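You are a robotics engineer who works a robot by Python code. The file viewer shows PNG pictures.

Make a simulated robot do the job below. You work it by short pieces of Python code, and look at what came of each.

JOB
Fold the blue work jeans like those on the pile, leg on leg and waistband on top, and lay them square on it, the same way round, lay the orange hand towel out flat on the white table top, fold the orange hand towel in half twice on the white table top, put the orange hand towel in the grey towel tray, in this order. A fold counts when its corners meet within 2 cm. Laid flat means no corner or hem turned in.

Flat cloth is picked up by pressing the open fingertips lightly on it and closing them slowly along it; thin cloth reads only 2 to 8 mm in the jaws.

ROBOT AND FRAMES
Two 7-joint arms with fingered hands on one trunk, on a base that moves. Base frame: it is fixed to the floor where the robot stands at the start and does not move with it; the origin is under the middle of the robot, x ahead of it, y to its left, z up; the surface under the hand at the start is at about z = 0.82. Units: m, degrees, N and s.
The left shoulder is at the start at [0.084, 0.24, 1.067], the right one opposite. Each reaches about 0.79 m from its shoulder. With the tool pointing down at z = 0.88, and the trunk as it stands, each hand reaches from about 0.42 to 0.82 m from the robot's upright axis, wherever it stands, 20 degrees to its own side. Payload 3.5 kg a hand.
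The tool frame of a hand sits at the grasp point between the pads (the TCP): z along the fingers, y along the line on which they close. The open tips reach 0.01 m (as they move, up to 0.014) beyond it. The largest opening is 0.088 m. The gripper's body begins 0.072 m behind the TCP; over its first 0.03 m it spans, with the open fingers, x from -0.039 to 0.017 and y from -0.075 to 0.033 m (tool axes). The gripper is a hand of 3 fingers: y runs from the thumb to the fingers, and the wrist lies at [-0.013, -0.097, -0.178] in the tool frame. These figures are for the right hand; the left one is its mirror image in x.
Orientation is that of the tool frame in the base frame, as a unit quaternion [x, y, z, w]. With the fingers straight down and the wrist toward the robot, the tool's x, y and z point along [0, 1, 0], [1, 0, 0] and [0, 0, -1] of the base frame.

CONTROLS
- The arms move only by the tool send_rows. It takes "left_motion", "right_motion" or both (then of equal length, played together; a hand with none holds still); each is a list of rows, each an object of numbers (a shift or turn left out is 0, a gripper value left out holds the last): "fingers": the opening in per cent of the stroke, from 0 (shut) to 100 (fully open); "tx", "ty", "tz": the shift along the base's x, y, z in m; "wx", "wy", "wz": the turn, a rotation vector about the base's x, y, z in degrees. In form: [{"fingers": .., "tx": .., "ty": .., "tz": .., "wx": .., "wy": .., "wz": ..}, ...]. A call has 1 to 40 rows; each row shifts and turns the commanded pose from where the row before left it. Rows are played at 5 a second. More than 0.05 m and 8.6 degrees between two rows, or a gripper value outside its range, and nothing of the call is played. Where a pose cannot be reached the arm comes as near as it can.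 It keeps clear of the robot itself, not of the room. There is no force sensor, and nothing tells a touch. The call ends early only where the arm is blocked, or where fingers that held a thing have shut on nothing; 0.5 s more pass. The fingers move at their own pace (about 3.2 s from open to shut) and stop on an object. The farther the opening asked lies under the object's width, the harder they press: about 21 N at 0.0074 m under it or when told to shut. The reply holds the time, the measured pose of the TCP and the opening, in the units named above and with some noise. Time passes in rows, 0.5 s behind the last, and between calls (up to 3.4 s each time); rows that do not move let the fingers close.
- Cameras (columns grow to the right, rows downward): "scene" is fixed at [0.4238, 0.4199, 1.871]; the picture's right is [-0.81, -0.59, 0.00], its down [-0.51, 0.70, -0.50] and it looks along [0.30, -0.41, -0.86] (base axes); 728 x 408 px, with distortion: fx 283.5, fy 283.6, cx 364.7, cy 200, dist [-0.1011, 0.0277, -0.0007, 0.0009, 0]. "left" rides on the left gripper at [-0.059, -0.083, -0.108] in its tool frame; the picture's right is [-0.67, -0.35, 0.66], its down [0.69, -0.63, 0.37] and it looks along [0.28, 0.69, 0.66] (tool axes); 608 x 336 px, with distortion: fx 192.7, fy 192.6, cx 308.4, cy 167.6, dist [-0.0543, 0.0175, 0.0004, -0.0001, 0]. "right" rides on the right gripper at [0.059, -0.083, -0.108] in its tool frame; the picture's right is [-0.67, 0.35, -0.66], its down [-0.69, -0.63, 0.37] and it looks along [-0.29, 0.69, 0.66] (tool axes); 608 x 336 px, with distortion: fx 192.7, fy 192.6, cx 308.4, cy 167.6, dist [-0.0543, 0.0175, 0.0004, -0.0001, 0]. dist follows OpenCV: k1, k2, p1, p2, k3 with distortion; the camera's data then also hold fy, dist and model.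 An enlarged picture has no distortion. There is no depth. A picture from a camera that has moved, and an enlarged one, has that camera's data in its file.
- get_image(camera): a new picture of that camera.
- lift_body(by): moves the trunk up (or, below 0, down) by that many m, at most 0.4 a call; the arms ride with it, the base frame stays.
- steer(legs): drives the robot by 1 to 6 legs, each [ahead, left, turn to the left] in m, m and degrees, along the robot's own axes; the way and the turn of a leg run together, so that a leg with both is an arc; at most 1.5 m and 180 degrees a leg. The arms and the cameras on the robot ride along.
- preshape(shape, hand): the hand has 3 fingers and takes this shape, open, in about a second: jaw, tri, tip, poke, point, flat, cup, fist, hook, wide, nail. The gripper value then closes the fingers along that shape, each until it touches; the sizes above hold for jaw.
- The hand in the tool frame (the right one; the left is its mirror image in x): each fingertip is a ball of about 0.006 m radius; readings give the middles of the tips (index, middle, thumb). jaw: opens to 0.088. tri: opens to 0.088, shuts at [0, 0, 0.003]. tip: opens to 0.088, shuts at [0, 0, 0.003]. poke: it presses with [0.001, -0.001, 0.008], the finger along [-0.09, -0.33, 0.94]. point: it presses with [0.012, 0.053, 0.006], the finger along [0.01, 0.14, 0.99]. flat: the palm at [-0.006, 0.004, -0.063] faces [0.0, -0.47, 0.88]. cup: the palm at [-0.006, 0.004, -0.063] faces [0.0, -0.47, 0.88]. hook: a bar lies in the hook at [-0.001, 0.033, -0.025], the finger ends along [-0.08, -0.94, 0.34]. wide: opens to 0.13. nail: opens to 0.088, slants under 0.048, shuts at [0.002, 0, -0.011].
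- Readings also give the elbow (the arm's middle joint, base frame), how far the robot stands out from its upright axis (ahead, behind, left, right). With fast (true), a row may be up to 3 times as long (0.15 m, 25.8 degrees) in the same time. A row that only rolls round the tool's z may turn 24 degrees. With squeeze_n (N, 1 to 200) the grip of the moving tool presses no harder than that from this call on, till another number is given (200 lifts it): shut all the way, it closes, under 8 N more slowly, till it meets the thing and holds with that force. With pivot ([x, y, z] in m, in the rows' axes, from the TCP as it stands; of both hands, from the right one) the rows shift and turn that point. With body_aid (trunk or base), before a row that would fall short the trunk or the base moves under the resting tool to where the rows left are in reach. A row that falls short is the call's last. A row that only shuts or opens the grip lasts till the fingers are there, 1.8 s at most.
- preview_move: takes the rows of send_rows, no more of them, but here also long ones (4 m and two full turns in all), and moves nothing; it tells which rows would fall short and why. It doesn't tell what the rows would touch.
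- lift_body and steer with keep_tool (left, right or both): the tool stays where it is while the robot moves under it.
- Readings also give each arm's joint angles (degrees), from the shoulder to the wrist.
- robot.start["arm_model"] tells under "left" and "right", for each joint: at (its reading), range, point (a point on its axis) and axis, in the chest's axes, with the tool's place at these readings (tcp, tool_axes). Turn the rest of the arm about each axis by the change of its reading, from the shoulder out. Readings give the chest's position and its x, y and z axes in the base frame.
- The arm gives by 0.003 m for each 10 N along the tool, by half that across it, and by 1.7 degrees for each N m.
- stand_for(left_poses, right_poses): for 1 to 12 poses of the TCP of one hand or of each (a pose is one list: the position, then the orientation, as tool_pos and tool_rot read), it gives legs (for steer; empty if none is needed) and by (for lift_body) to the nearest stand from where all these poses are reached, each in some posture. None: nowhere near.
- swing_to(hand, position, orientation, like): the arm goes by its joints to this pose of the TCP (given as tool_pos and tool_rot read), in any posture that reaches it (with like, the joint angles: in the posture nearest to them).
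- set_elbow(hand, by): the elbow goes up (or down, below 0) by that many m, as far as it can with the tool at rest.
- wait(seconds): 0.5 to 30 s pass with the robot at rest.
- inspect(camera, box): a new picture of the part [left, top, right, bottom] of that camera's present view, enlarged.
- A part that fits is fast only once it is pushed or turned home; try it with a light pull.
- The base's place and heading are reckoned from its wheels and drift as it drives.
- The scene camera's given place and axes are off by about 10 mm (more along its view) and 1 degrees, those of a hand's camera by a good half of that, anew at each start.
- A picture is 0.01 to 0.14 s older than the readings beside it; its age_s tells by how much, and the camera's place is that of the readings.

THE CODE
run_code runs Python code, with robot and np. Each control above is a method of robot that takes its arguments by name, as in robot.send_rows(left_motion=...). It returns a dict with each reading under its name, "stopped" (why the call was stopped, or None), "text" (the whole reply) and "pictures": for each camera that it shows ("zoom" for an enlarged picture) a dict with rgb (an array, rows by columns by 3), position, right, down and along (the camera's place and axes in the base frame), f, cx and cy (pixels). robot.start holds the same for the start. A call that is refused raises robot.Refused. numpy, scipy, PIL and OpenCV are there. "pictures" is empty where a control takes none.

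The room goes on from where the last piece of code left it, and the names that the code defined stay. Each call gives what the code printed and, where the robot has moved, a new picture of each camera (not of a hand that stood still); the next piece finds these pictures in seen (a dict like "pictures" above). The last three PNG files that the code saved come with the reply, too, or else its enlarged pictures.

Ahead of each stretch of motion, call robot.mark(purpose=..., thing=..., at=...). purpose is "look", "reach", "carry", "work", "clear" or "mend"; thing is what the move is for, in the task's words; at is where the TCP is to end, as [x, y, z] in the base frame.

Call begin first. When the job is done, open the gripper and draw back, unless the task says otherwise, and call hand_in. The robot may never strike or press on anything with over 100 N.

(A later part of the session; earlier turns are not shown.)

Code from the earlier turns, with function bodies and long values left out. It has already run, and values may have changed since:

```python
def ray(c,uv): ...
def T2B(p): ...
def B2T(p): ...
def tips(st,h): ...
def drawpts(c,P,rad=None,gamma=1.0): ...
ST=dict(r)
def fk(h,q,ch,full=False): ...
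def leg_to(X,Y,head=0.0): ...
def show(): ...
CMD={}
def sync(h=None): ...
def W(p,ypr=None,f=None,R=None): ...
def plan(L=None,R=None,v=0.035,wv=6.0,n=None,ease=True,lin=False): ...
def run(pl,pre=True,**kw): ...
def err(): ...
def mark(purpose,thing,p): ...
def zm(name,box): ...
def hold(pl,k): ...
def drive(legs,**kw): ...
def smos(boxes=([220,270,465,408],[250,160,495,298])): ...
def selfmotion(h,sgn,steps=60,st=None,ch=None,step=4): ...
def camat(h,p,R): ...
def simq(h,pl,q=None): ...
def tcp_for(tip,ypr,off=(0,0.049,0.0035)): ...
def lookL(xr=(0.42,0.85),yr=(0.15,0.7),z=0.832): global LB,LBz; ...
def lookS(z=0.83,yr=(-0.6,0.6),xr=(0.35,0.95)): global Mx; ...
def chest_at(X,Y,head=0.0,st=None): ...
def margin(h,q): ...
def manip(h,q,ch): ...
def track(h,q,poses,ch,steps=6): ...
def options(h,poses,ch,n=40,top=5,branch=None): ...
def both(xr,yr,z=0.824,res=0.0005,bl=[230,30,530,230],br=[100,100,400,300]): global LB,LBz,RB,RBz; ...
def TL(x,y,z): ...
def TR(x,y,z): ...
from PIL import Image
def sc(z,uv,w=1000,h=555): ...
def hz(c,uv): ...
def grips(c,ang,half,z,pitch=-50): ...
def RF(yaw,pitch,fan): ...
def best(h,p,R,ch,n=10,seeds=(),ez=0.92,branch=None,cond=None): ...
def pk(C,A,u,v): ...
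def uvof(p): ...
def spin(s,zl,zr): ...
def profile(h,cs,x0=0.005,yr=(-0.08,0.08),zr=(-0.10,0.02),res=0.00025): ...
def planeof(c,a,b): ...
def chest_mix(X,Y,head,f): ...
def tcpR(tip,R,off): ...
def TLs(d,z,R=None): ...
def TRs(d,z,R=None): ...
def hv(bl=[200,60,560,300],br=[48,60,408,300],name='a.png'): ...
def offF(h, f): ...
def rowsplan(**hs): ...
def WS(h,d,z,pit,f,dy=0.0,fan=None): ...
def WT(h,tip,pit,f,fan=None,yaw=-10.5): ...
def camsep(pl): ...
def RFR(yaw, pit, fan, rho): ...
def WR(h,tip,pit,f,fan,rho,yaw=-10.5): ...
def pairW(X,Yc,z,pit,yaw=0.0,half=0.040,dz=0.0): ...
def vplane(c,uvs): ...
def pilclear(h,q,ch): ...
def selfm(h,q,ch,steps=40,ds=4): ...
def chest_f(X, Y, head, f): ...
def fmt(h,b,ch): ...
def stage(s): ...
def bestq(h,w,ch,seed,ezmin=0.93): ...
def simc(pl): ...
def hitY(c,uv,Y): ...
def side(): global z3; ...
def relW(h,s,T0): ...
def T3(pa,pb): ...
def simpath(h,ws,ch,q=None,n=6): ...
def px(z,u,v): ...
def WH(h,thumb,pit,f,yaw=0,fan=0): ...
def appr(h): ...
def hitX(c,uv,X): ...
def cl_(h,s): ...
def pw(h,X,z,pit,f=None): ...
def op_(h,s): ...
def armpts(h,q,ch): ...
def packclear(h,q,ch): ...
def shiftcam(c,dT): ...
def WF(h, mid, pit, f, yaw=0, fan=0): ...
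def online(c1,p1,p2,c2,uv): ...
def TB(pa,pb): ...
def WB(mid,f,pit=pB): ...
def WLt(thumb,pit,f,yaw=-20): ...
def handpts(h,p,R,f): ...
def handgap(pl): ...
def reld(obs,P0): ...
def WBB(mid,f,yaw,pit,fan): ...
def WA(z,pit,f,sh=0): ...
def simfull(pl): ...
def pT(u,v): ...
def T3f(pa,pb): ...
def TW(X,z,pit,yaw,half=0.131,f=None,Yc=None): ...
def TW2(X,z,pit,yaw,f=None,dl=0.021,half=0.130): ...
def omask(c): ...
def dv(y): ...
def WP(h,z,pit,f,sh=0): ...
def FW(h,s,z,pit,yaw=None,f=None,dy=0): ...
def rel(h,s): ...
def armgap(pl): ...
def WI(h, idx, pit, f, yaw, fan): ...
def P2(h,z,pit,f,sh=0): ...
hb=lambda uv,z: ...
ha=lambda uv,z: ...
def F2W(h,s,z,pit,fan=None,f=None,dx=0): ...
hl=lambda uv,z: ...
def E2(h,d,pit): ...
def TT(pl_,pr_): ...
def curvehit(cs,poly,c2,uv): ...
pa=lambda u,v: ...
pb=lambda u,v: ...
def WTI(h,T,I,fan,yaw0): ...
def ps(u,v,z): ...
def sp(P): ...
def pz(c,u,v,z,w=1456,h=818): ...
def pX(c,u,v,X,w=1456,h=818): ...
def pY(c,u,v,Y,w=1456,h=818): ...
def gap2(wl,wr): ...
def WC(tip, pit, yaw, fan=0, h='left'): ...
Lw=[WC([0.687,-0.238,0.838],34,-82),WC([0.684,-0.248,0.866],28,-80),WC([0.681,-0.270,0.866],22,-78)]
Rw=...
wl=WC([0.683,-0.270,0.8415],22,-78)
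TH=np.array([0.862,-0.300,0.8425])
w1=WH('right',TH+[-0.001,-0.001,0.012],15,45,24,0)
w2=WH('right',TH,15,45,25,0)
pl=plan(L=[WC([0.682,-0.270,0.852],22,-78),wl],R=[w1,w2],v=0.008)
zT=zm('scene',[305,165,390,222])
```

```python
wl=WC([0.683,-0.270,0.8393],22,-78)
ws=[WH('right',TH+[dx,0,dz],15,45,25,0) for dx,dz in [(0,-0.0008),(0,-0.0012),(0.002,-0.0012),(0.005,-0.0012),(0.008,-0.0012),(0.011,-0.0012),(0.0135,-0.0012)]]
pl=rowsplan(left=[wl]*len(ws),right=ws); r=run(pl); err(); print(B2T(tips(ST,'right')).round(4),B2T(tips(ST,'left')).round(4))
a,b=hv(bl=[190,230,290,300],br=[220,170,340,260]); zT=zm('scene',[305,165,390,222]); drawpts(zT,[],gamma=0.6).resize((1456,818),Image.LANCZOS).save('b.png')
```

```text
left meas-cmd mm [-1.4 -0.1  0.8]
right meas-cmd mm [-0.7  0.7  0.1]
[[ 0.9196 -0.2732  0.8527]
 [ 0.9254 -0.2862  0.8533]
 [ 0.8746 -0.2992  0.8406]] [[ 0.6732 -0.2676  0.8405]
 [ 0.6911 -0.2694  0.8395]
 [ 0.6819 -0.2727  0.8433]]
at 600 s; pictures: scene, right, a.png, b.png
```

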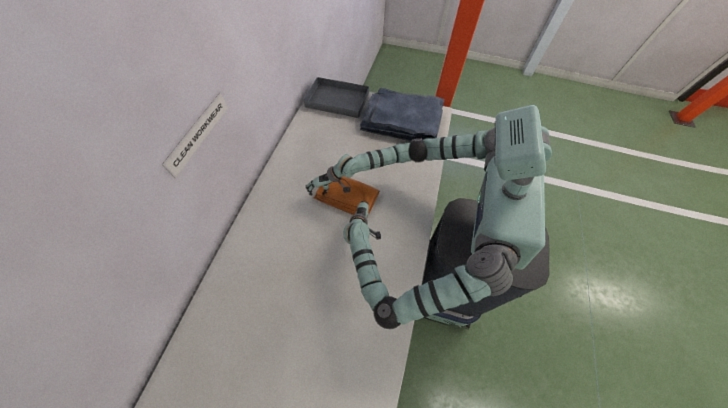

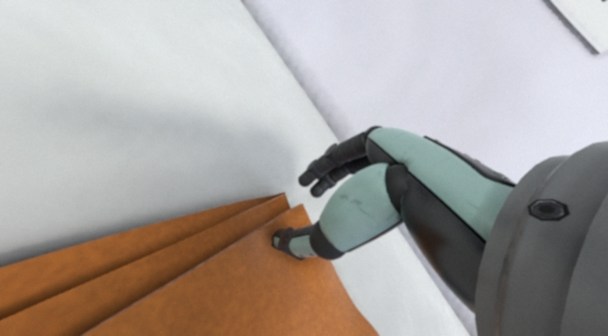

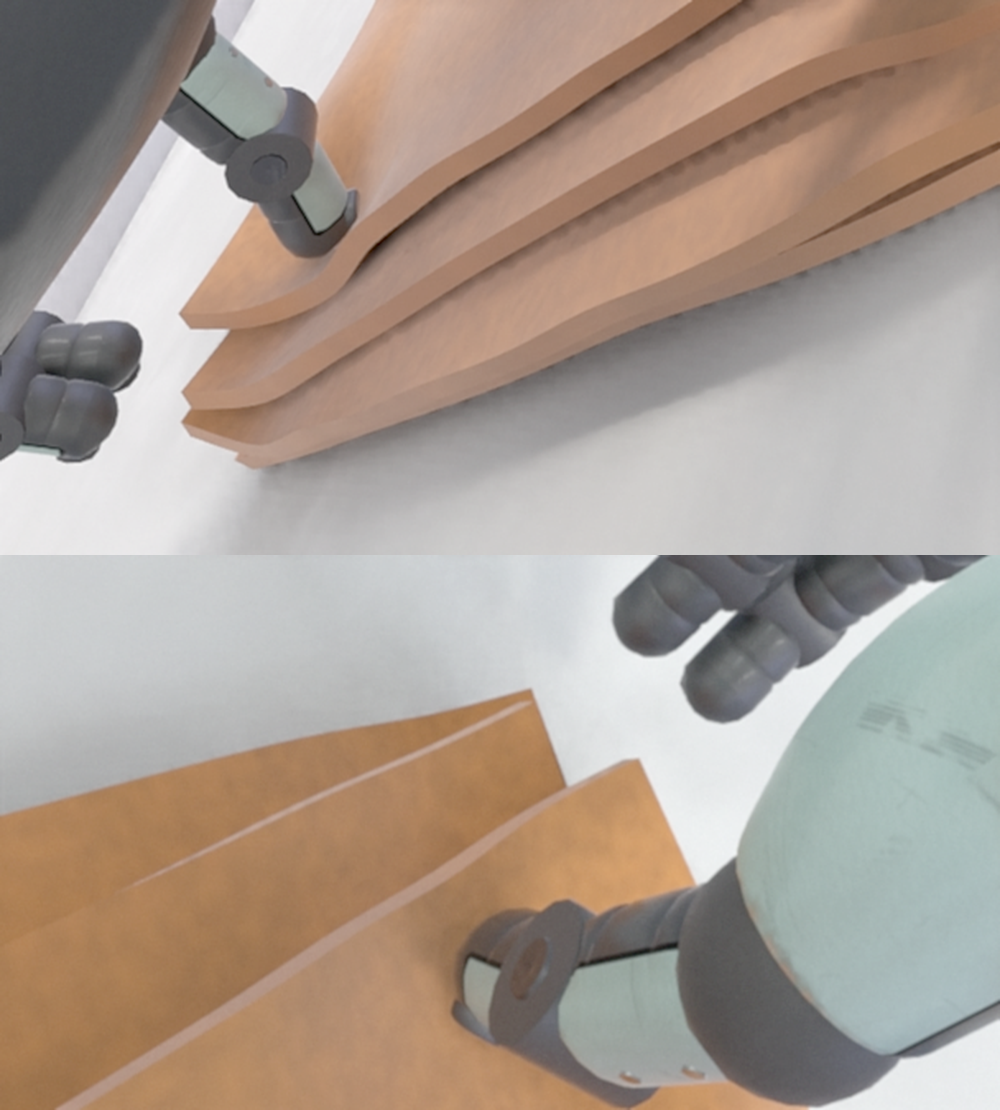

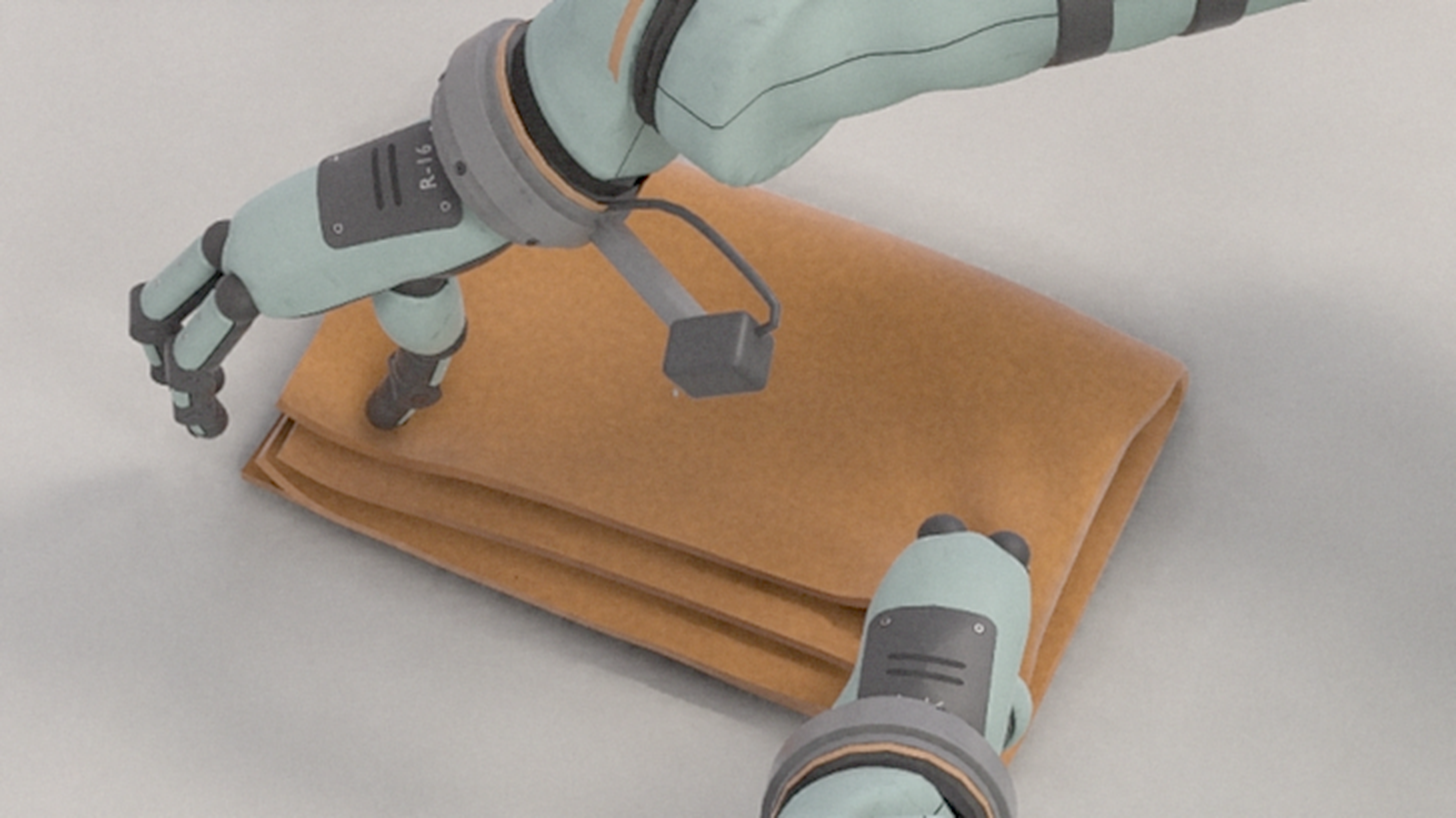

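```python
L4=T3((180,314),(638,759));L3=T3((183,393),(528,702));L2=T3((183,421),(531,690));print(L4,L3,L2)
for z in (0.822,0.826,0.83): print('L1 left',ha((236,459),z),'scene',np.array(ps(242,474,z)))
print('scene L4',ps(277,405,L4[0][2]),'L3',ps(273,456,L3[0][2]),'L2',ps(255,459,L2[0][2]))
```

```text
(array([ 0.8983, -0.2881,  0.8503]), array([0.0008, 0.0008])) (array([ 0.892 , -0.2748,  0.845 ]), array([0.0008, 0.0008])) (array([ 0.8985, -0.2732,  0.8414]), array([0.0008, 0.0008]))
L1 left [0.9257, -0.2804, 0.822] scene [ 0.9146 -0.3004  0.822 ]
L1 left [0.911, -0.2755, 0.826] scene [ 0.9132 -0.2983  0.826 ]
L1 left [0.8964, -0.2706, 0.83] scene [ 0.9118 -0.2962  0.83  ]
scene L4 [0.903, -0.3108, 0.8503] L3 [0.8999, -0.2967, 0.845] L2 [0.9059, -0.2962, 0.8414]
at 600 s; pictures: none, as the robot has not moved
```

```python
pL=B2T(CMD['left'][0]); pR=B2T(CMD['right'][0]); RL=CMD['left'][1]; Rr=CMD['right'][1]
Lw=[W(pL+[0,0.001,0.016],R=RL,f=0),W(pL+[0,0.04,0.055],R=RF(-66,20,0),f=10)]
Rw=[W(pR+[0,0,0.016],R=Rr,f=45),W(pR+[0.0,-0.012,0.050],R=RF(14,15,0),f=55)]
pl=plan(L=Lw,R=Rw,v=0.015,wv=4); print(len(pl['left']['rows']),min(handgap(pl)))
mark('clear','orange hand towel',B2T(Rw[-1]['p'])); r=run(pl); show()
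a,b=hv(bl=[180,140,420,330],br=[200,170,330,270]); zT=zm('scene',[305,165,390,222]); drawpts(zT,[],gamma=0.6).resize((1456,818),Image.LANCZOS).save('b.png')
```

```text
7 0.049
Traceback (most recent call last):
  File "code285", line 5, in <module>
    mark('clear','orange hand towel',B2T(Rw[-1]['p'])); r=run(pl); show()
                                                                   ~~~~^^
  File "code12", line 25, in show
    print('t',ST['clock'],'base',baseT(ST),'chest z',ST['chest position'][2])
                                 ~~~~~^^^^
  File "code12", line 5, in baseT
    p,h=basepose(st); q=B2T(p); return q[:2].round(4),round(h-np.degrees(TH),2)
                                                      ~~~~~^^^^^^^^^^^^^^^^^^^^
TypeError: type numpy.ndarray doesn't define __round__ method
at 603 s; pictures: scene, right, left
```

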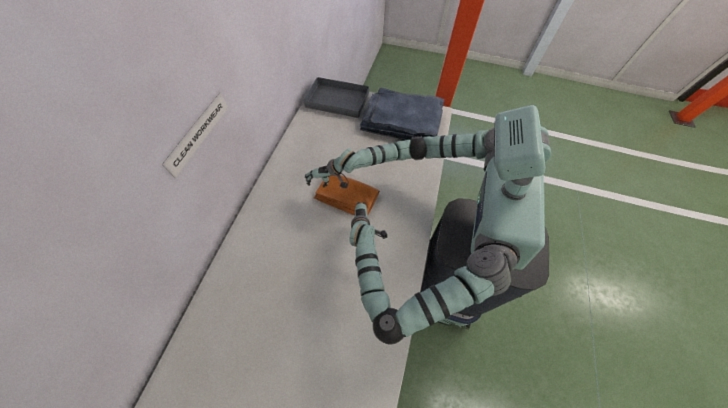

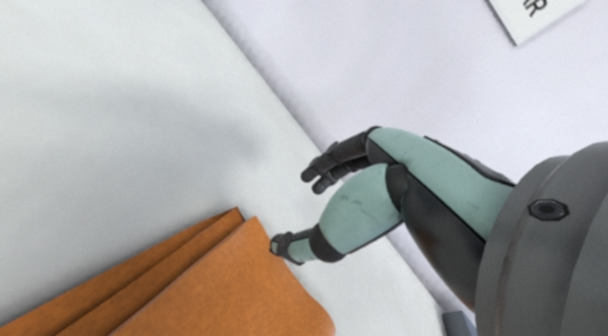

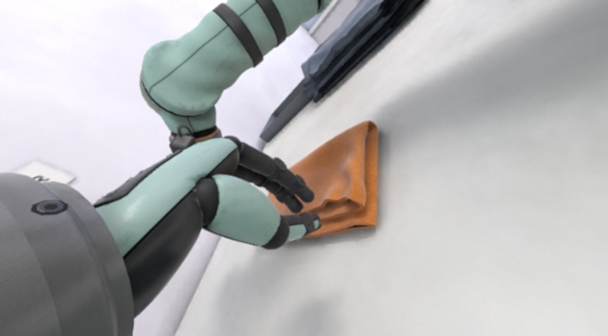

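```python
v=T2B([1,0,0]); print(v, np.degrees(np.arctan2(v[1],v[0])))
```

```text
[0.93849302 0.3452982  0.        ] 20.2
at 603 s; pictures: none, as the robot has not moved
```

```python
TH=np.radians(20.2); show()
a,b=hv(bl=[280,160,400,250],br=[205,185,295,250]); zT=zm('scene',[305,165,390,222]); drawpts(zT,[],gamma=0.6).resize((1456,818),Image.LANCZOS).save('b.png')
```

```text
t 602.6 base (array([ 0.1772, -0.2818]), np.float64(-0.2)) chest z 1.1295
left [ 0.6797 -0.2291  0.8965] ypr [-66.   19.6  -0. ] gap 0.0095 q [67, 60, -66, 110, 89, -31, 2] elb [0.47 0.15 1.07] 
    tips [[-0.0049, 0.0099, 0.0037], [0.0088, 0.0114, 0.0034], [-0.0004, -0.0111, 0.0019]]
right [ 0.8973 -0.3012  0.8998] ypr [14.3 14.8  0.1] gap 0.0479 q [72, 16, -37, 58, 41, -65, 50] elb [ 0.53 -0.52  1.01] 
    tips [[0.0055, 0.0304, 0.0044], [-0.0093, 0.0301, 0.0039], [0.0004, -0.0301, 0.0033]]
at 603 s; pictures: a.png, b.png
```

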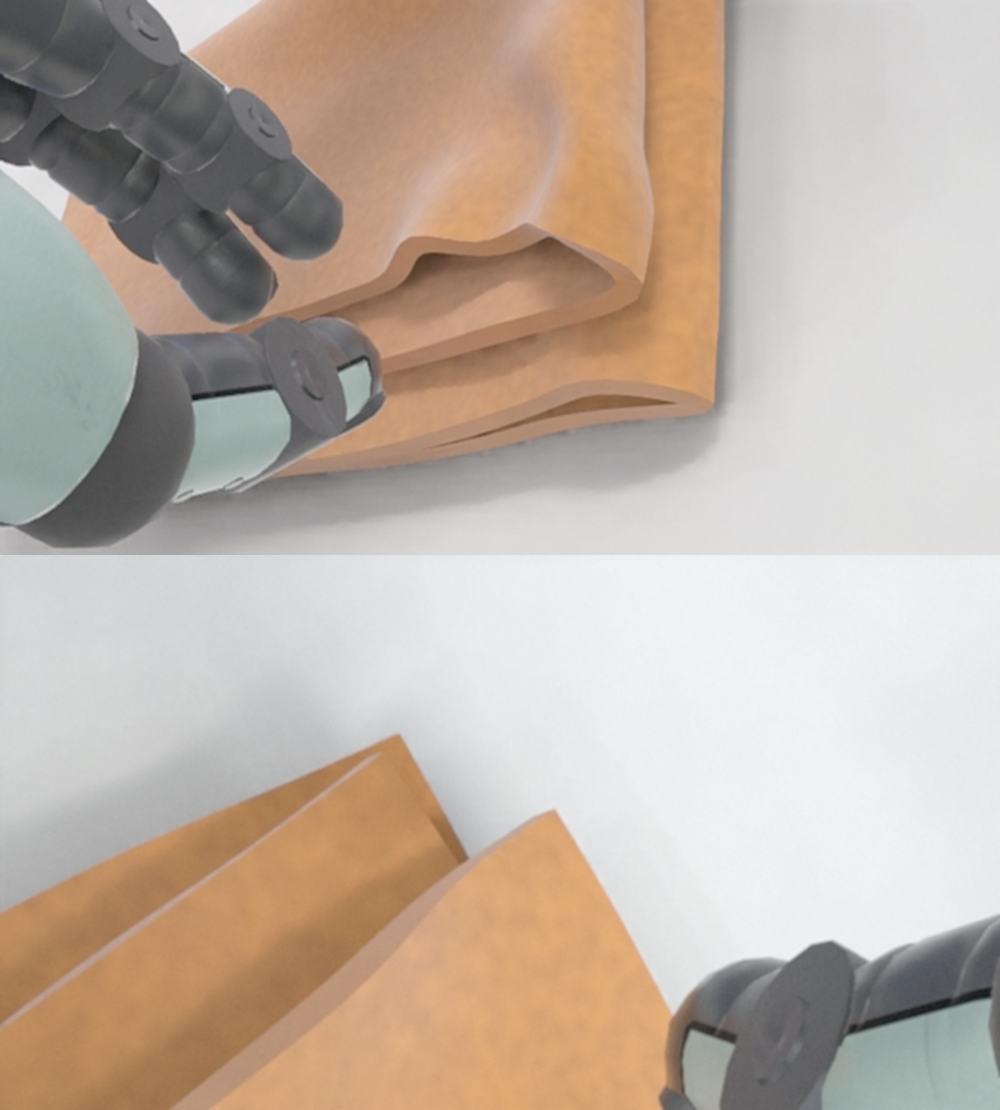

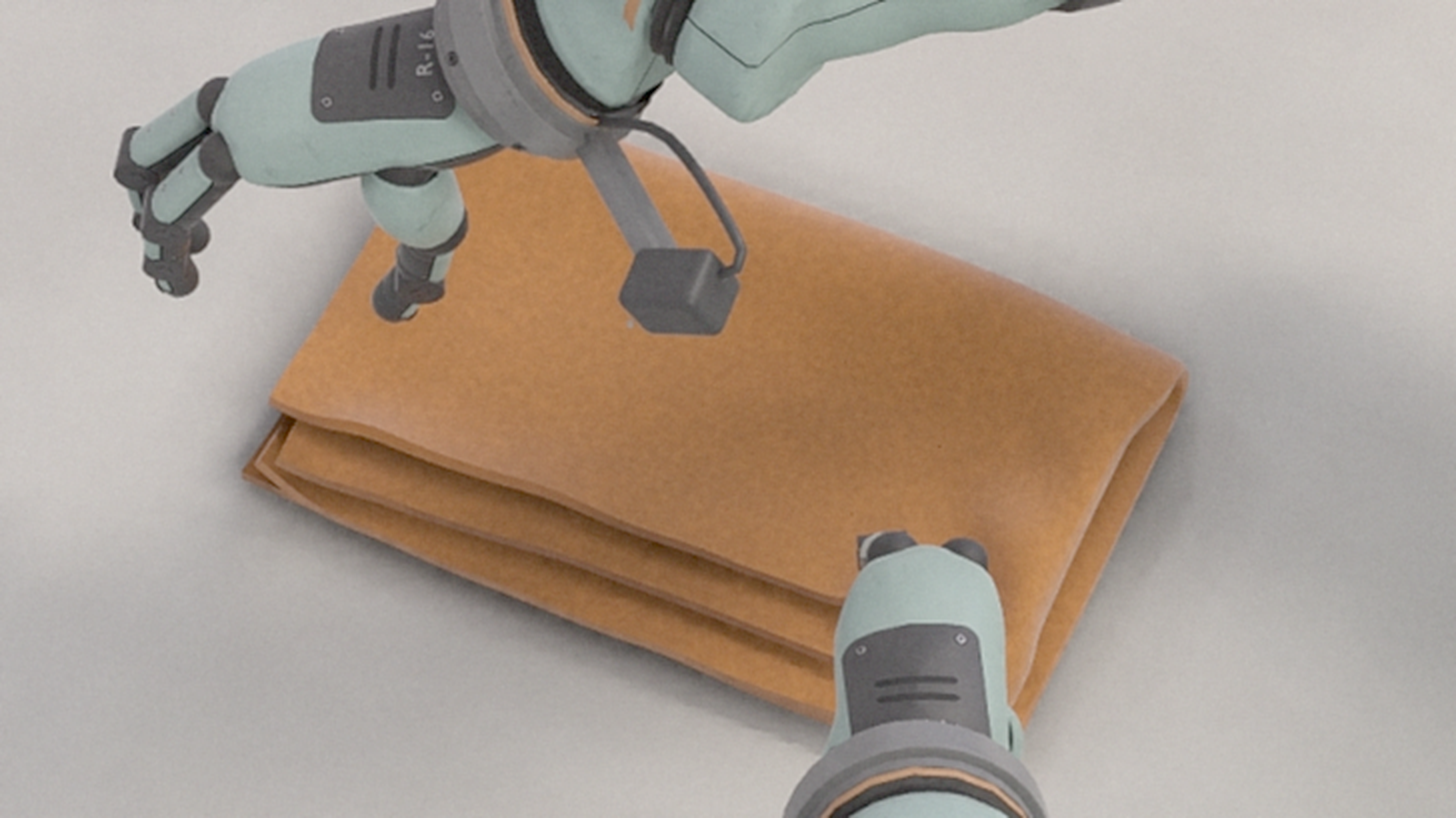

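```python
so=np.array([-0.006,0.0225,0])
def fit(uvS,uvR):
    bst=None
    for z in np.arange(0.82,0.86,0.0005):
        p=np.array(ps(*uvS,z))+so; q=np.array(hb(uvR,z)); e=np.linalg.norm(p-q)
        if bst is None or e<bst[0]: bst=(round(e,4),q)
    return bst
c4=fit((270,401),(555,808));c3=fit((275,461),(380,752));c2=fit((253,462),(400,734));print(c4,c3,c2)
c1=np.array(ps(242,474,0.826))+so; print(c1)
C=[c1,c2[1],c3[1],c4[1]]
print({(i+1,j+1):round(float(np.linalg.norm((C[i]-C[j])[:2])),4) for i in range(4) for j in range(i+1,4)})
print('near: flip',ha((641,288),0.840),ha((641,288),0.843),'bot',ha((713,405),0.823))
z3=zm('scene',[295,65,385,125]); drawpts(z3,[],gamma=0.55).resize((1456,818),Image.LANCZOS).save('b.png')
```

```text
(np.float64(0.0007), array([ 0.8988, -0.2875,  0.854 ])) (np.float64(0.0001), array([ 0.8919, -0.2718,  0.847 ])) (np.float64(0.0009), array([ 0.899 , -0.2715,  0.8425]))
[ 0.9072 -0.2758  0.826 ]
{(1, 2): 0.0093, (1, 3): 0.0158, (1, 4): 0.0144, (2, 3): 0.0071, (2, 4): 0.016, (3, 4): 0.0171}
near: flip [0.6679, -0.2568, 0.84] [0.6658, -0.2544, 0.843] bot [0.6675, -0.245, 0.823]
at 603 s; pictures: b.png
```

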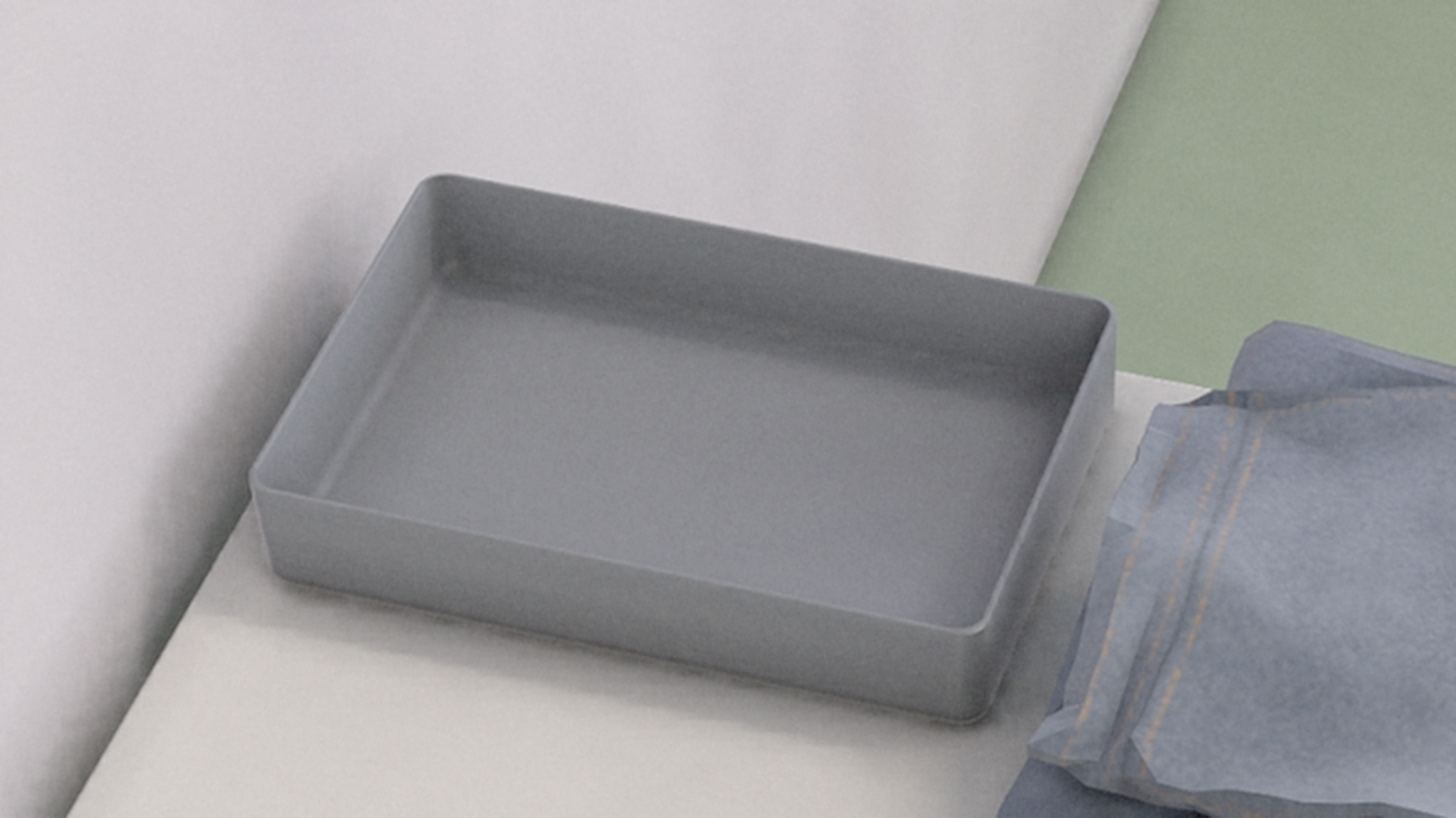

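```python
for nm,uv in [('botFL',(275,577)),('botNL',(978,724))]: print(nm,pz(z3,*uv,0.8175))
for z in (0.865,0.875,0.885):
    print(z,[pz(z3,*uv,z)[:2].tolist() for uv in [(246,486),(980,636),(1120,300),(432,170)]])
print('floor FR',pz(z3,440,287,0.822),'floor far edge',pz(z3,325,495,0.822),'floor right',pz(z3,1040,395,0.822))
print('wall/table',pz(z3,70,812,0.8175),pz(z3,245,510,0.8175),'table right',pz(z3,1125,372,0.8175),pz(z3,1210,388,0.8175))
print('jeans',[pz(z3,*uv,0.915)[:2].tolist() for uv in [(1155,405),(1110,520),(1030,745),(1135,735)]])
aL=zm('left',[245,60,345,155]); drawpts(aL,[],gamma=0.6).resize((1456,818),Image.LANCZOS).save('a.png')
zB=zm('scene',[400,170,600,340]); drawpts(zB,[],gamma=0.5).resize((1456,818),Image.LANCZOS).save('b.png')
print({k:v for k,v in ST.items() if 'stand' in k or 'out' in k})
```

```text
botFL [ 1.1611 -0.8266  0.8175]
botNL [ 0.8593 -0.8226  0.8175]
0.865 [[1.1636, -0.8243], [0.8574, -0.8208], [0.8549, -1.0277], [1.1596, -1.0303]]
0.875 [[1.1574, -0.8137], [0.8544, -0.8102], [0.8518, -1.0151], [1.1535, -1.0177]]
0.885 [[1.1513, -0.803], [0.8513, -0.7996], [0.8488, -1.0025], [1.1474, -1.005]]
floor FR [ 1.1552 -1.0108  0.822 ] floor far edge [ 1.1562 -0.8736  0.822 ] floor right [ 0.8854 -1.0134  0.822 ]
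wall/table [ 1.1904 -0.6808  0.8175] [ 1.1877 -0.8608  0.8175] table right [ 0.8555 -1.0428  0.8175] [ 0.8178 -1.0427  0.8175]
jeans [[0.811, -0.9084], [0.8114, -0.8411], [0.8094, -0.7188], [0.774, -0.7338]]
{'right hand out of reach, approached as far as the arm can': "row 1 (row 1: the arm would meet the robot's body; short by 0.028 m and 0.0 degrees)", 'stands out': [0.77, 0.24, 0.5, 0.31], "left joints allow a turn about the tool's z of": [0.0, 0.0], "right joints allow a turn about the tool's z of": [60.0, -50.0], 'left hand out of reach, approached as far as the arm can': 'row 1'}
at 603 s; pictures: a.png, b.png
```

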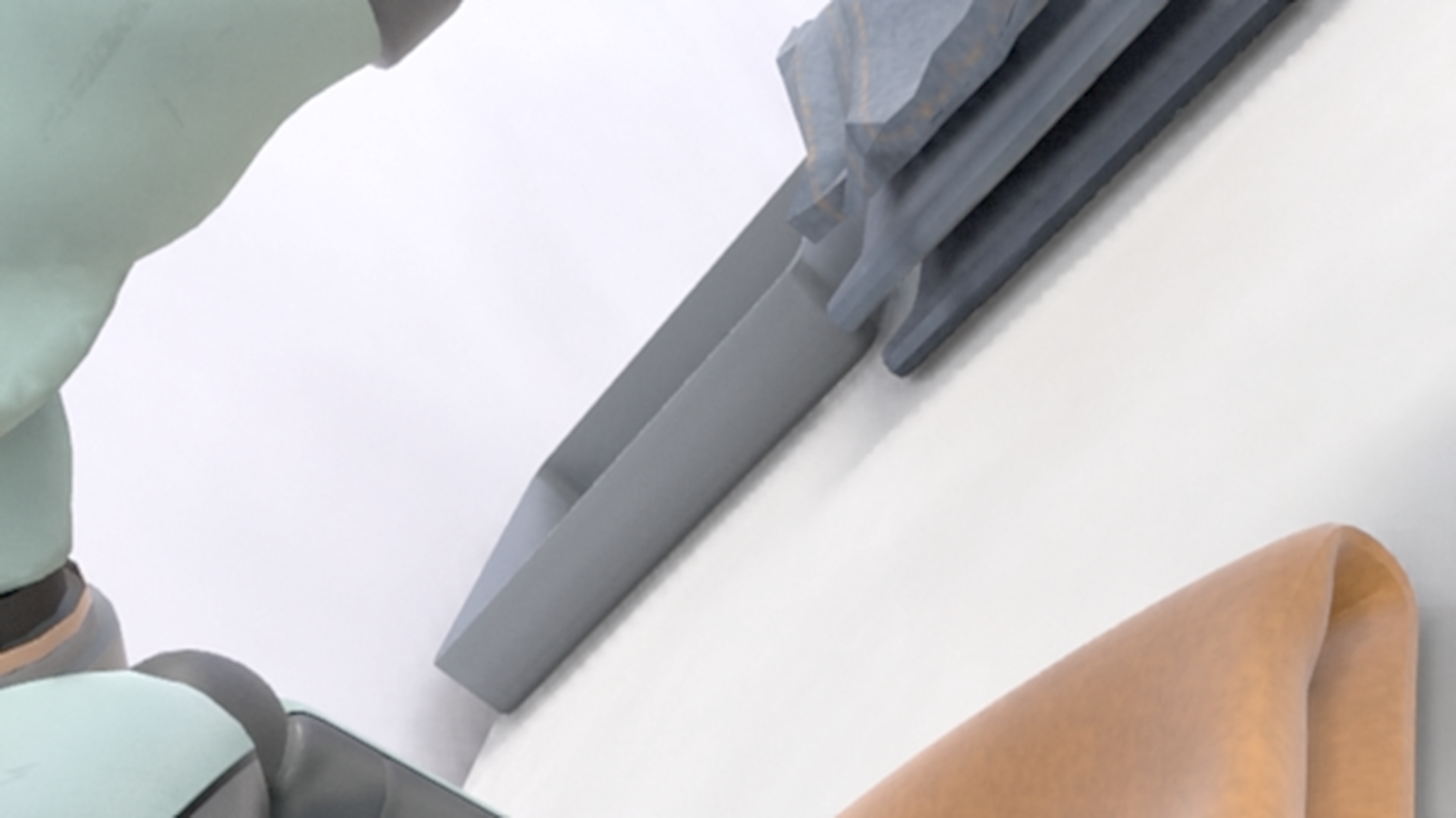

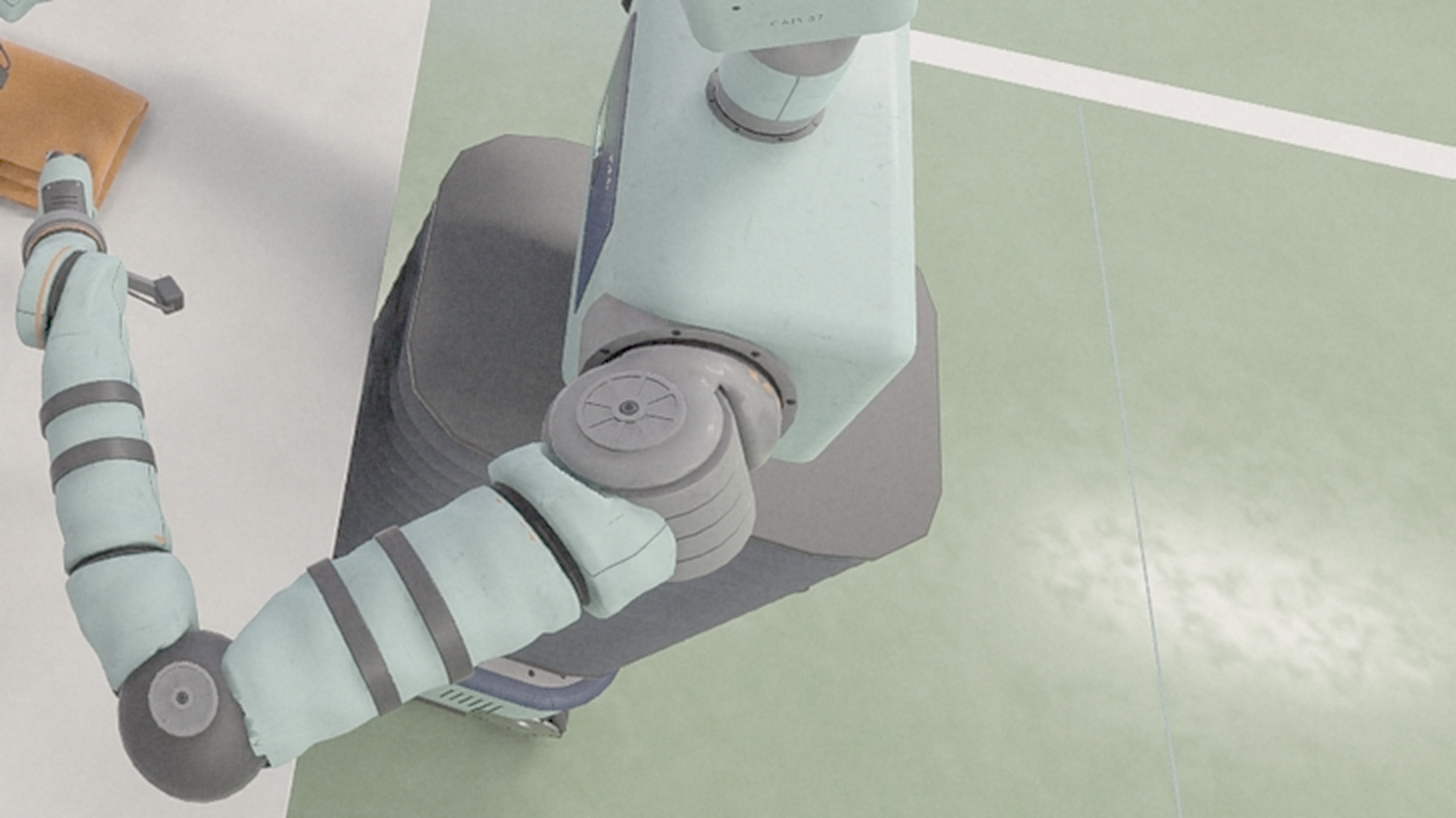

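```python
def ry(c,u,v,w=1456,h=818):
    H,Wd=c['rgb'].shape[:2]; d=B2T(ray(c,(u*Wd/w,v*H/h))); return B2T(c['position']),d/np.linalg.norm(d)
for Y in (-0.79,-0.80,-0.81):
    print(Y,'rimFL',pY(aL,435,662,Y),'botFL',pY(aL,505,712,Y),'rimNL',pY(aL,795,258,Y),'botNL',pY(aL,868,350,Y))
print('rimFR',pY(aL,540,470,-1.0),pY(aL,540,470,-1.01))
print('jeans corner',pY(aL,790,220,-0.72),pY(aL,778,60,-0.84),pY(aL,778,60,-0.9))
# skirt top outline
for z in (0.70,0.75,0.80):
    print(z,[(pz(zB,*uv,z)[:2]-[0.177,-0.282-0.02]).round(3).tolist() for uv in [(505,135),(462,150),(440,185),(408,330),(408,385),(440,435),(870,557),(930,535),(942,490),(935,300)]])
print('table edge',pz(zB,430,0,0.8175),pz(zB,285,815,0.8175))
```

```text
-0.79 rimFL [ 1.1824 -0.79    0.8678] botFL [ 1.1808 -0.79    0.8228] rimNL [ 0.8767 -0.79    0.8709] botNL [ 0.8833 -0.79    0.8229]
-0.8 rimFL [ 1.192  -0.8     0.8662] botFL [ 1.1903 -0.8     0.8205] rimNL [ 0.8814 -0.8     0.8693] botNL [ 0.8881 -0.8     0.8206]
-0.81 rimFL [ 1.2015 -0.81    0.8645] botFL [ 1.1998 -0.81    0.8182] rimNL [ 0.8861 -0.81    0.8677] botNL [ 0.893  -0.81    0.8182]
rimFR [ 1.196  -1.      0.8657] [ 1.2033 -1.01    0.8645]
jeans corner [ 0.8345 -0.72    0.8921] [ 0.844  -0.84    0.9208] [ 0.8675 -0.9     0.9165]
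0.7 [[0.101, -0.244], [0.144, -0.213], [0.162, -0.164], [0.172, 0.007], [0.165, 0.064], [0.129, 0.105], [-0.261, 0.116], [-0.315, 0.081], [-0.329, 0.035], [-0.336, -0.164]]
0.75 [[0.113, -0.211], [0.154, -0.181], [0.171, -0.134], [0.181, 0.03], [0.174, 0.084], [0.139, 0.124], [-0.234, 0.134], [-0.286, 0.101], [-0.299, 0.057], [-0.306, -0.134]]
0.8 [[0.124, -0.177], [0.163, -0.149], [0.18, -0.104], [0.189, 0.053], [0.182, 0.105], [0.15, 0.143], [-0.207, 0.153], [-0.257, 0.121], [-0.269, 0.079], [-0.275, -0.104]]
table edge [ 0.3961 -0.6107  0.8175] [0.4059 0.1641 0.8175]
at 603 s; pictures: none, as the robot has not moved
```

```python
TRAY=(0.88,1.187,-1.0,-0.795)
def dragW(Xf,Yf,pit,f=66,yaw=-7,z=0.841): return WF('right',[Xf,Yf,z],pit,f,yaw,0)
for bx,by in [(-0.06,-0.28),(-0.09,-0.28),(-0.09,-0.2),(-0.09,-0.12)]:
    ch=chest_at(bx,by,0.0)
    ws=[dragW(0.705,-0.325,5),dragW(0.55,-0.306,6),dragW(0.465,-0.296,10),dragW(0.405,-0.289,55),W([0.45,-0.30,0.95],R=RF(-5,50,0)),W([0.50,-0.32,1.08],R=RF(0,45,0))]
    print(bx,by)
    for o in simpath('right',ws,ch,n=8): print('   ',o[0].astype(int).tolist(),o[2],'m',o[4],'e',o[8])
print('tray')
for bx,by,hd in [(0.177,-0.66,0),(0.155,-0.68,20),(0.145,-0.70,30),(0.14,-0.72,40)]:
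    ch=chest_at(bx,by,hd); print(bx,by,hd,'shoulder',B2T(fk('right',np.array(ST['right_joint angles']),ch,True)[2][1]).round(3))
    for p,pit in [([1.05,-0.90,1.05],55),([1.08,-0.90,1.04],55),([1.10,-0.90,1.04],55),([1.12,-0.90,1.04],60),([1.0,-0.9,0.93],25),([0.94,-0.9,0.865],5)]:
        print('   ',p,pit,best('right',p,RF(0,pit,0),ch,n=4,seeds=[np.array(ST['right_joint angles'])],branch=-1))
```

```text
-0.06 -0.28
    [82, 4, -37, 25, 34, -64, 65] [ 0.3  -0.44  1.05] m 22 e 0.0
    [52, 9, -36, 89, 33, -109, 90] [ 0.23 -0.51  0.92] m 32 e 0.0
    [40, 7, -42, 107, 26, -121, 97] [ 0.18 -0.51  0.87] m 29 e 0.0
    [35, 15, -76, 101, -27, -114, 127] [ 0.15 -0.56  0.86] m 38 e 0.0
    [47, 20, -59, 118, -5, -113, 106] [ 0.21 -0.57  0.9 ] m 26 e 0.0
    [61, 21, -37, 120, 22, -114, 89] [ 0.27 -0.56  0.97] m 23 e 0.0
-0.09 -0.28
    [88, 8, -74, 21, 63, -54, 69] [ 0.28 -0.44  1.07] m 18 e 0.0235
    [88, 29, -86, 82, 63, -84, 118] [ 0.29 -0.55  1.09] m 51 e 0.0
    [86, 30, -90, 103, 63, -103, 141] [ 0.29 -0.56  1.08] m 31 e 0.0
    [65, 17, -101, 98, 27, -148, 172] [ 0.24 -0.53  0.95] m 0 e 0.0
    [85, 31, -92, 113, 41, -135, 158] [ 0.29 -0.57  1.08] m 13 e 0.0
    [105, 46, -87, 116, 48, -106, 138] [ 0.27 -0.61  1.2 ] m 28 e 0.0
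-0.09 -0.2
    [86, 8, -38, 11, 42, -51, 48] [ 0.28 -0.38  1.07] m 9 e 0.0017
    [90, -2, -15, 2, 20, -67, 57] [ 0.27 -0.32  1.09] m 0 e 0.117
    [90, -12, 7, 2, -11, -79, 76] [ 0.25 -0.29  1.08] m 0 e 0.1813
    [50, -22, -50, 2, -58, -105, 169] [ 0.13 -0.28  0.92] m 0 e 0.1626
    [75, -22, -60, 2, -24, -97, 152] [ 0.19 -0.25  1.  ] m 0 e 0.2184
    [114, -3, 25, 2, -37, -73, 70] [ 0.26 -0.3   1.21] m 0 e 0.2294
-0.09 -0.12
    [76, 21, -34, 31, 44, -59, 47] [ 0.28 -0.38  1.04] m 28 e 0.0001
    [46, 32, -30, 96, 44, -96, 78] [ 0.19 -0.48  0.93] m 48 e 0.0
    [34, 33, -31, 117, 39, -106, 88] [ 0.13 -0.5   0.9 ] m 26 e 0.0
    [18, 38, -55, 115, -42, -84, 118] [ 0.04 -0.52  0.88] m 29 e 0.0
    [32, 43, -39, 128, -6, -86, 95] [ 0.12 -0.54  0.92] m 15 e 0.0
    [50, 51, -24, 125, 32, -89, 82] [ 0.18 -0.55  1.  ] m 18 e 0.0
tray
0.177 -0.66 0 shoulder [ 0.258 -0.899  1.134]
    [1.05, -0.9, 1.05] 55 None
    [1.08, -0.9, 1.04] 55 None
    [1.1, -0.9, 1.04] 55 None
    [1.12, -0.9, 1.04] 60 None
    [1.0, -0.9, 0.93] 25 m24 sv0.025 [80, 27, -35, 27, 44, -34, 29] [0.55, -0.94, 1.07]
    [0.94, -0.9, 0.865] 5 m31 sv0.039 [75, 27, -32, 34, 55, -59, 31] [0.54, -0.95, 1.05]
0.155 -0.68 20 shoulder [ 0.313 -0.877  1.134]
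    [1.05, -0.9, 1.05] 55 m55 sv0.061 [55, 50, -13, 58, -4, -25, 64] [0.57, -0.98, 1.02]
    [1.08, -0.9, 1.04] 55 m37 sv0.038 [64, 45, -11, 40, -13, -14, 61] [0.59, -0.94, 1.04]
    [1.1, -0.9, 1.04] 55 m11 sv0.001 [79, 45, -43, 14, -87, -8, 157] [0.61, -0.9, 1.1]
    [1.12, -0.9, 1.04] 60 None
    [1.0, -0.9, 0.93] 25 m59 sv0.071 [52, 54, -21, 62, 41, -50, 48] [0.57, -1.0, 1.02]
    [0.94, -0.9, 0.865] 5 m62 sv0.083 [49, 52, -17, 64, 57, -71, 46] [0.56, -1.0, 1.01]
0.145 -0.7 30 shoulder [ 0.335 -0.867  1.134]
    [1.05, -0.9, 1.05] 55 m64 sv0.070 [41, 61, -5, 66, -1, -30, 70] [0.58, -1.0, 1.02]
    [1.08, -0.9, 1.04] 55 m50 sv0.054 [49, 57, -6, 52, -7, -21, 67] [0.6, -0.97, 1.03]
    [1.1, -0.9, 1.04] 55 m38 sv0.039 [56, 55, -6, 40, -12, -14, 63] [0.61, -0.94, 1.04]
    [1.12, -0.9, 1.04] 60 None
    [1.0, -0.9, 0.93] 25 m67 sv0.076 [38, 64, -12, 70, 42, -52, 55] [0.57, -1.02, 1.03]
    [0.94, -0.9, 0.865] 5 m69 sv0.089 [34, 61, -7, 72, 59, -72, 51] [0.56, -1.02, 1.01]
0.14 -0.72 40 shoulder [ 0.356 -0.851  1.134]
    [1.05, -0.9, 1.05] 55 m70 sv0.077 [22, 69, 8, 73, 0, -34, 78] [0.59, -1.02, 1.03]
    [1.08, -0.9, 1.04] 55 m59 sv0.064 [31, 66, 4, 61, -5, -26, 75] [0.6, -0.99, 1.03]
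    [1.1, -0.9, 1.04] 55 m49 sv0.054 [38, 65, 2, 52, -7, -20, 71] [0.62, -0.97, 1.03]
    [1.12, -0.9, 1.04] 60 m36 sv0.024 [47, 57, 16, 39, -38, -6, 72] [0.63, -0.92, 1.03]
    [1.0, -0.9, 0.93] 25 m67 sv0.077 [17, 73, 2, 76, 43, -52, 62] [0.58, -1.04, 1.04]
    [0.94, -0.9, 0.865] 5 m65 sv0.089 [15, 68, 6, 78, 62, -71, 56] [0.57, -1.04, 1.02]
at 603 s; pictures: none, as the robot has not moved
```

```python
leg=leg_to(-0.075,-0.17,0.0); print(leg)
mark('reach','orange hand towel',B2T(CMD['right'][0])+[-0.252,0.112,0])
r=drive([leg]); print(r['stopped']); sync(); show()
zT=zm('scene',[305,165,390,222]); drawpts(zT,[],gamma=0.6).resize((1456,818),Image.LANCZOS).save('b.png')
```

```text
[-0.25238253702271296, 0.11137597278601444, 0.1999999999999993]
None
t 605.1 base (array([-0.0784, -0.1723]), np.float64(0.1)) chest z 1.1295
left [ 0.422  -0.1133  0.8961] ypr [-65.7  19.7   0. ] gap 0.0095 q [67, 60, -66, 110, 89, -31, 2] elb [0.21 0.27 1.07] 
    tips [[-0.0049, 0.0099, 0.0037], [0.0088, 0.0114, 0.0034], [-0.0004, -0.0111, 0.0019]]
right [ 0.6399 -0.1838  0.8998] ypr [14.7 14.6  0.1] gap 0.0479 q [72, 16, -37, 58, 41, -65, 50] elb [ 0.28 -0.4   1.01] 
    tips [[0.0055, 0.0304, 0.0044], [-0.0093, 0.0301, 0.0039], [0.0004, -0.0301, 0.0033]]
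at 605 s; pictures: scene, right, left, b.png
```

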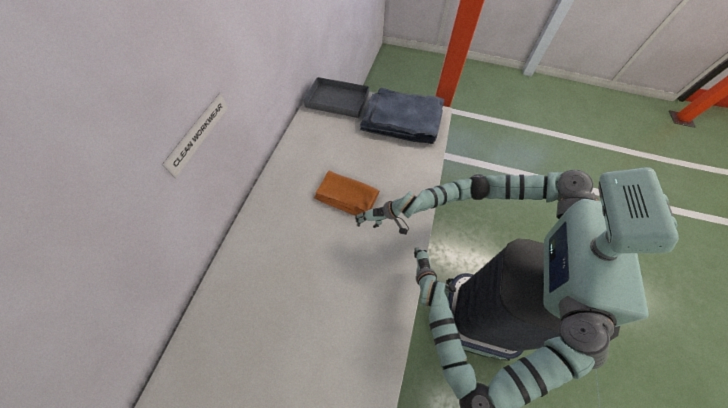

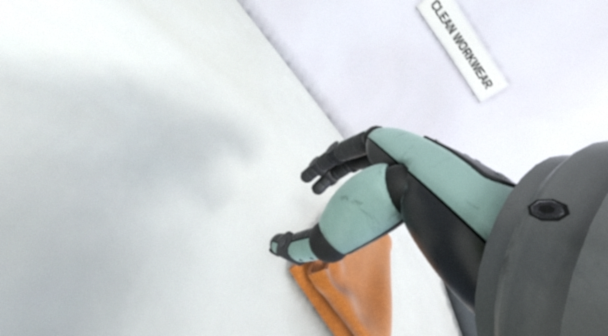

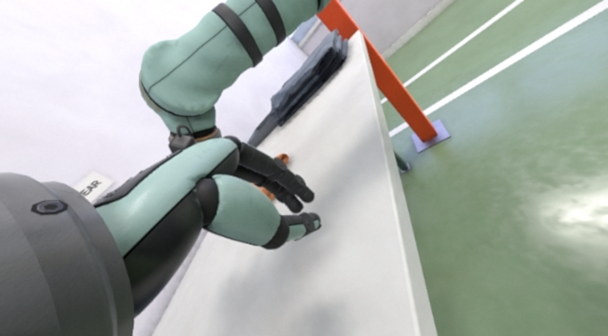

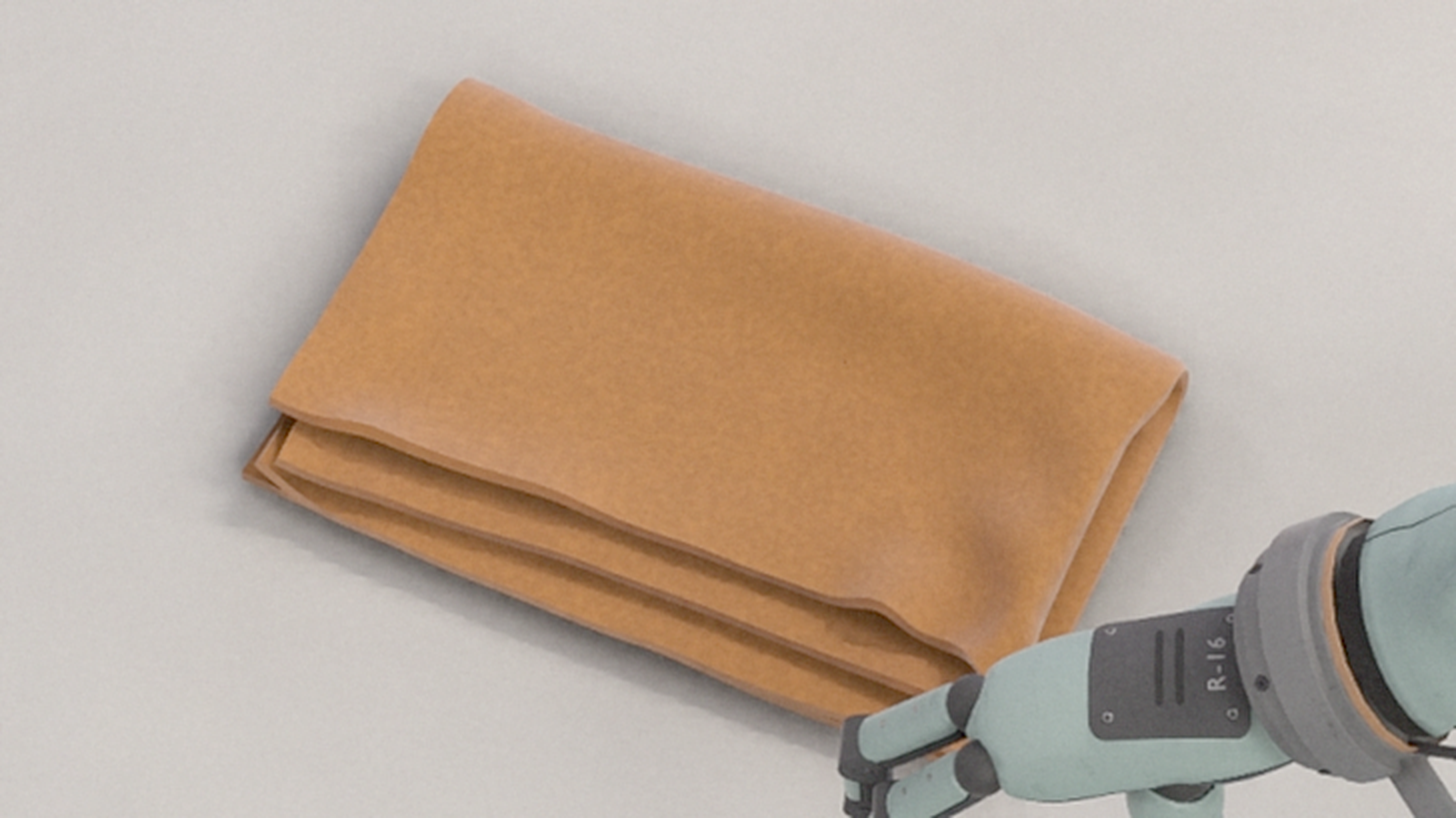

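```python
a,b=hv(bl=[330,90,480,336],br=[260,230,420,336])
aL=zm('left',[370,110,460,190]); drawpts(aL,[],gamma=0.6).resize((1456,818),Image.LANCZOS).save('b.png')
```

```text
at 605 s; pictures: a.png, b.png
```

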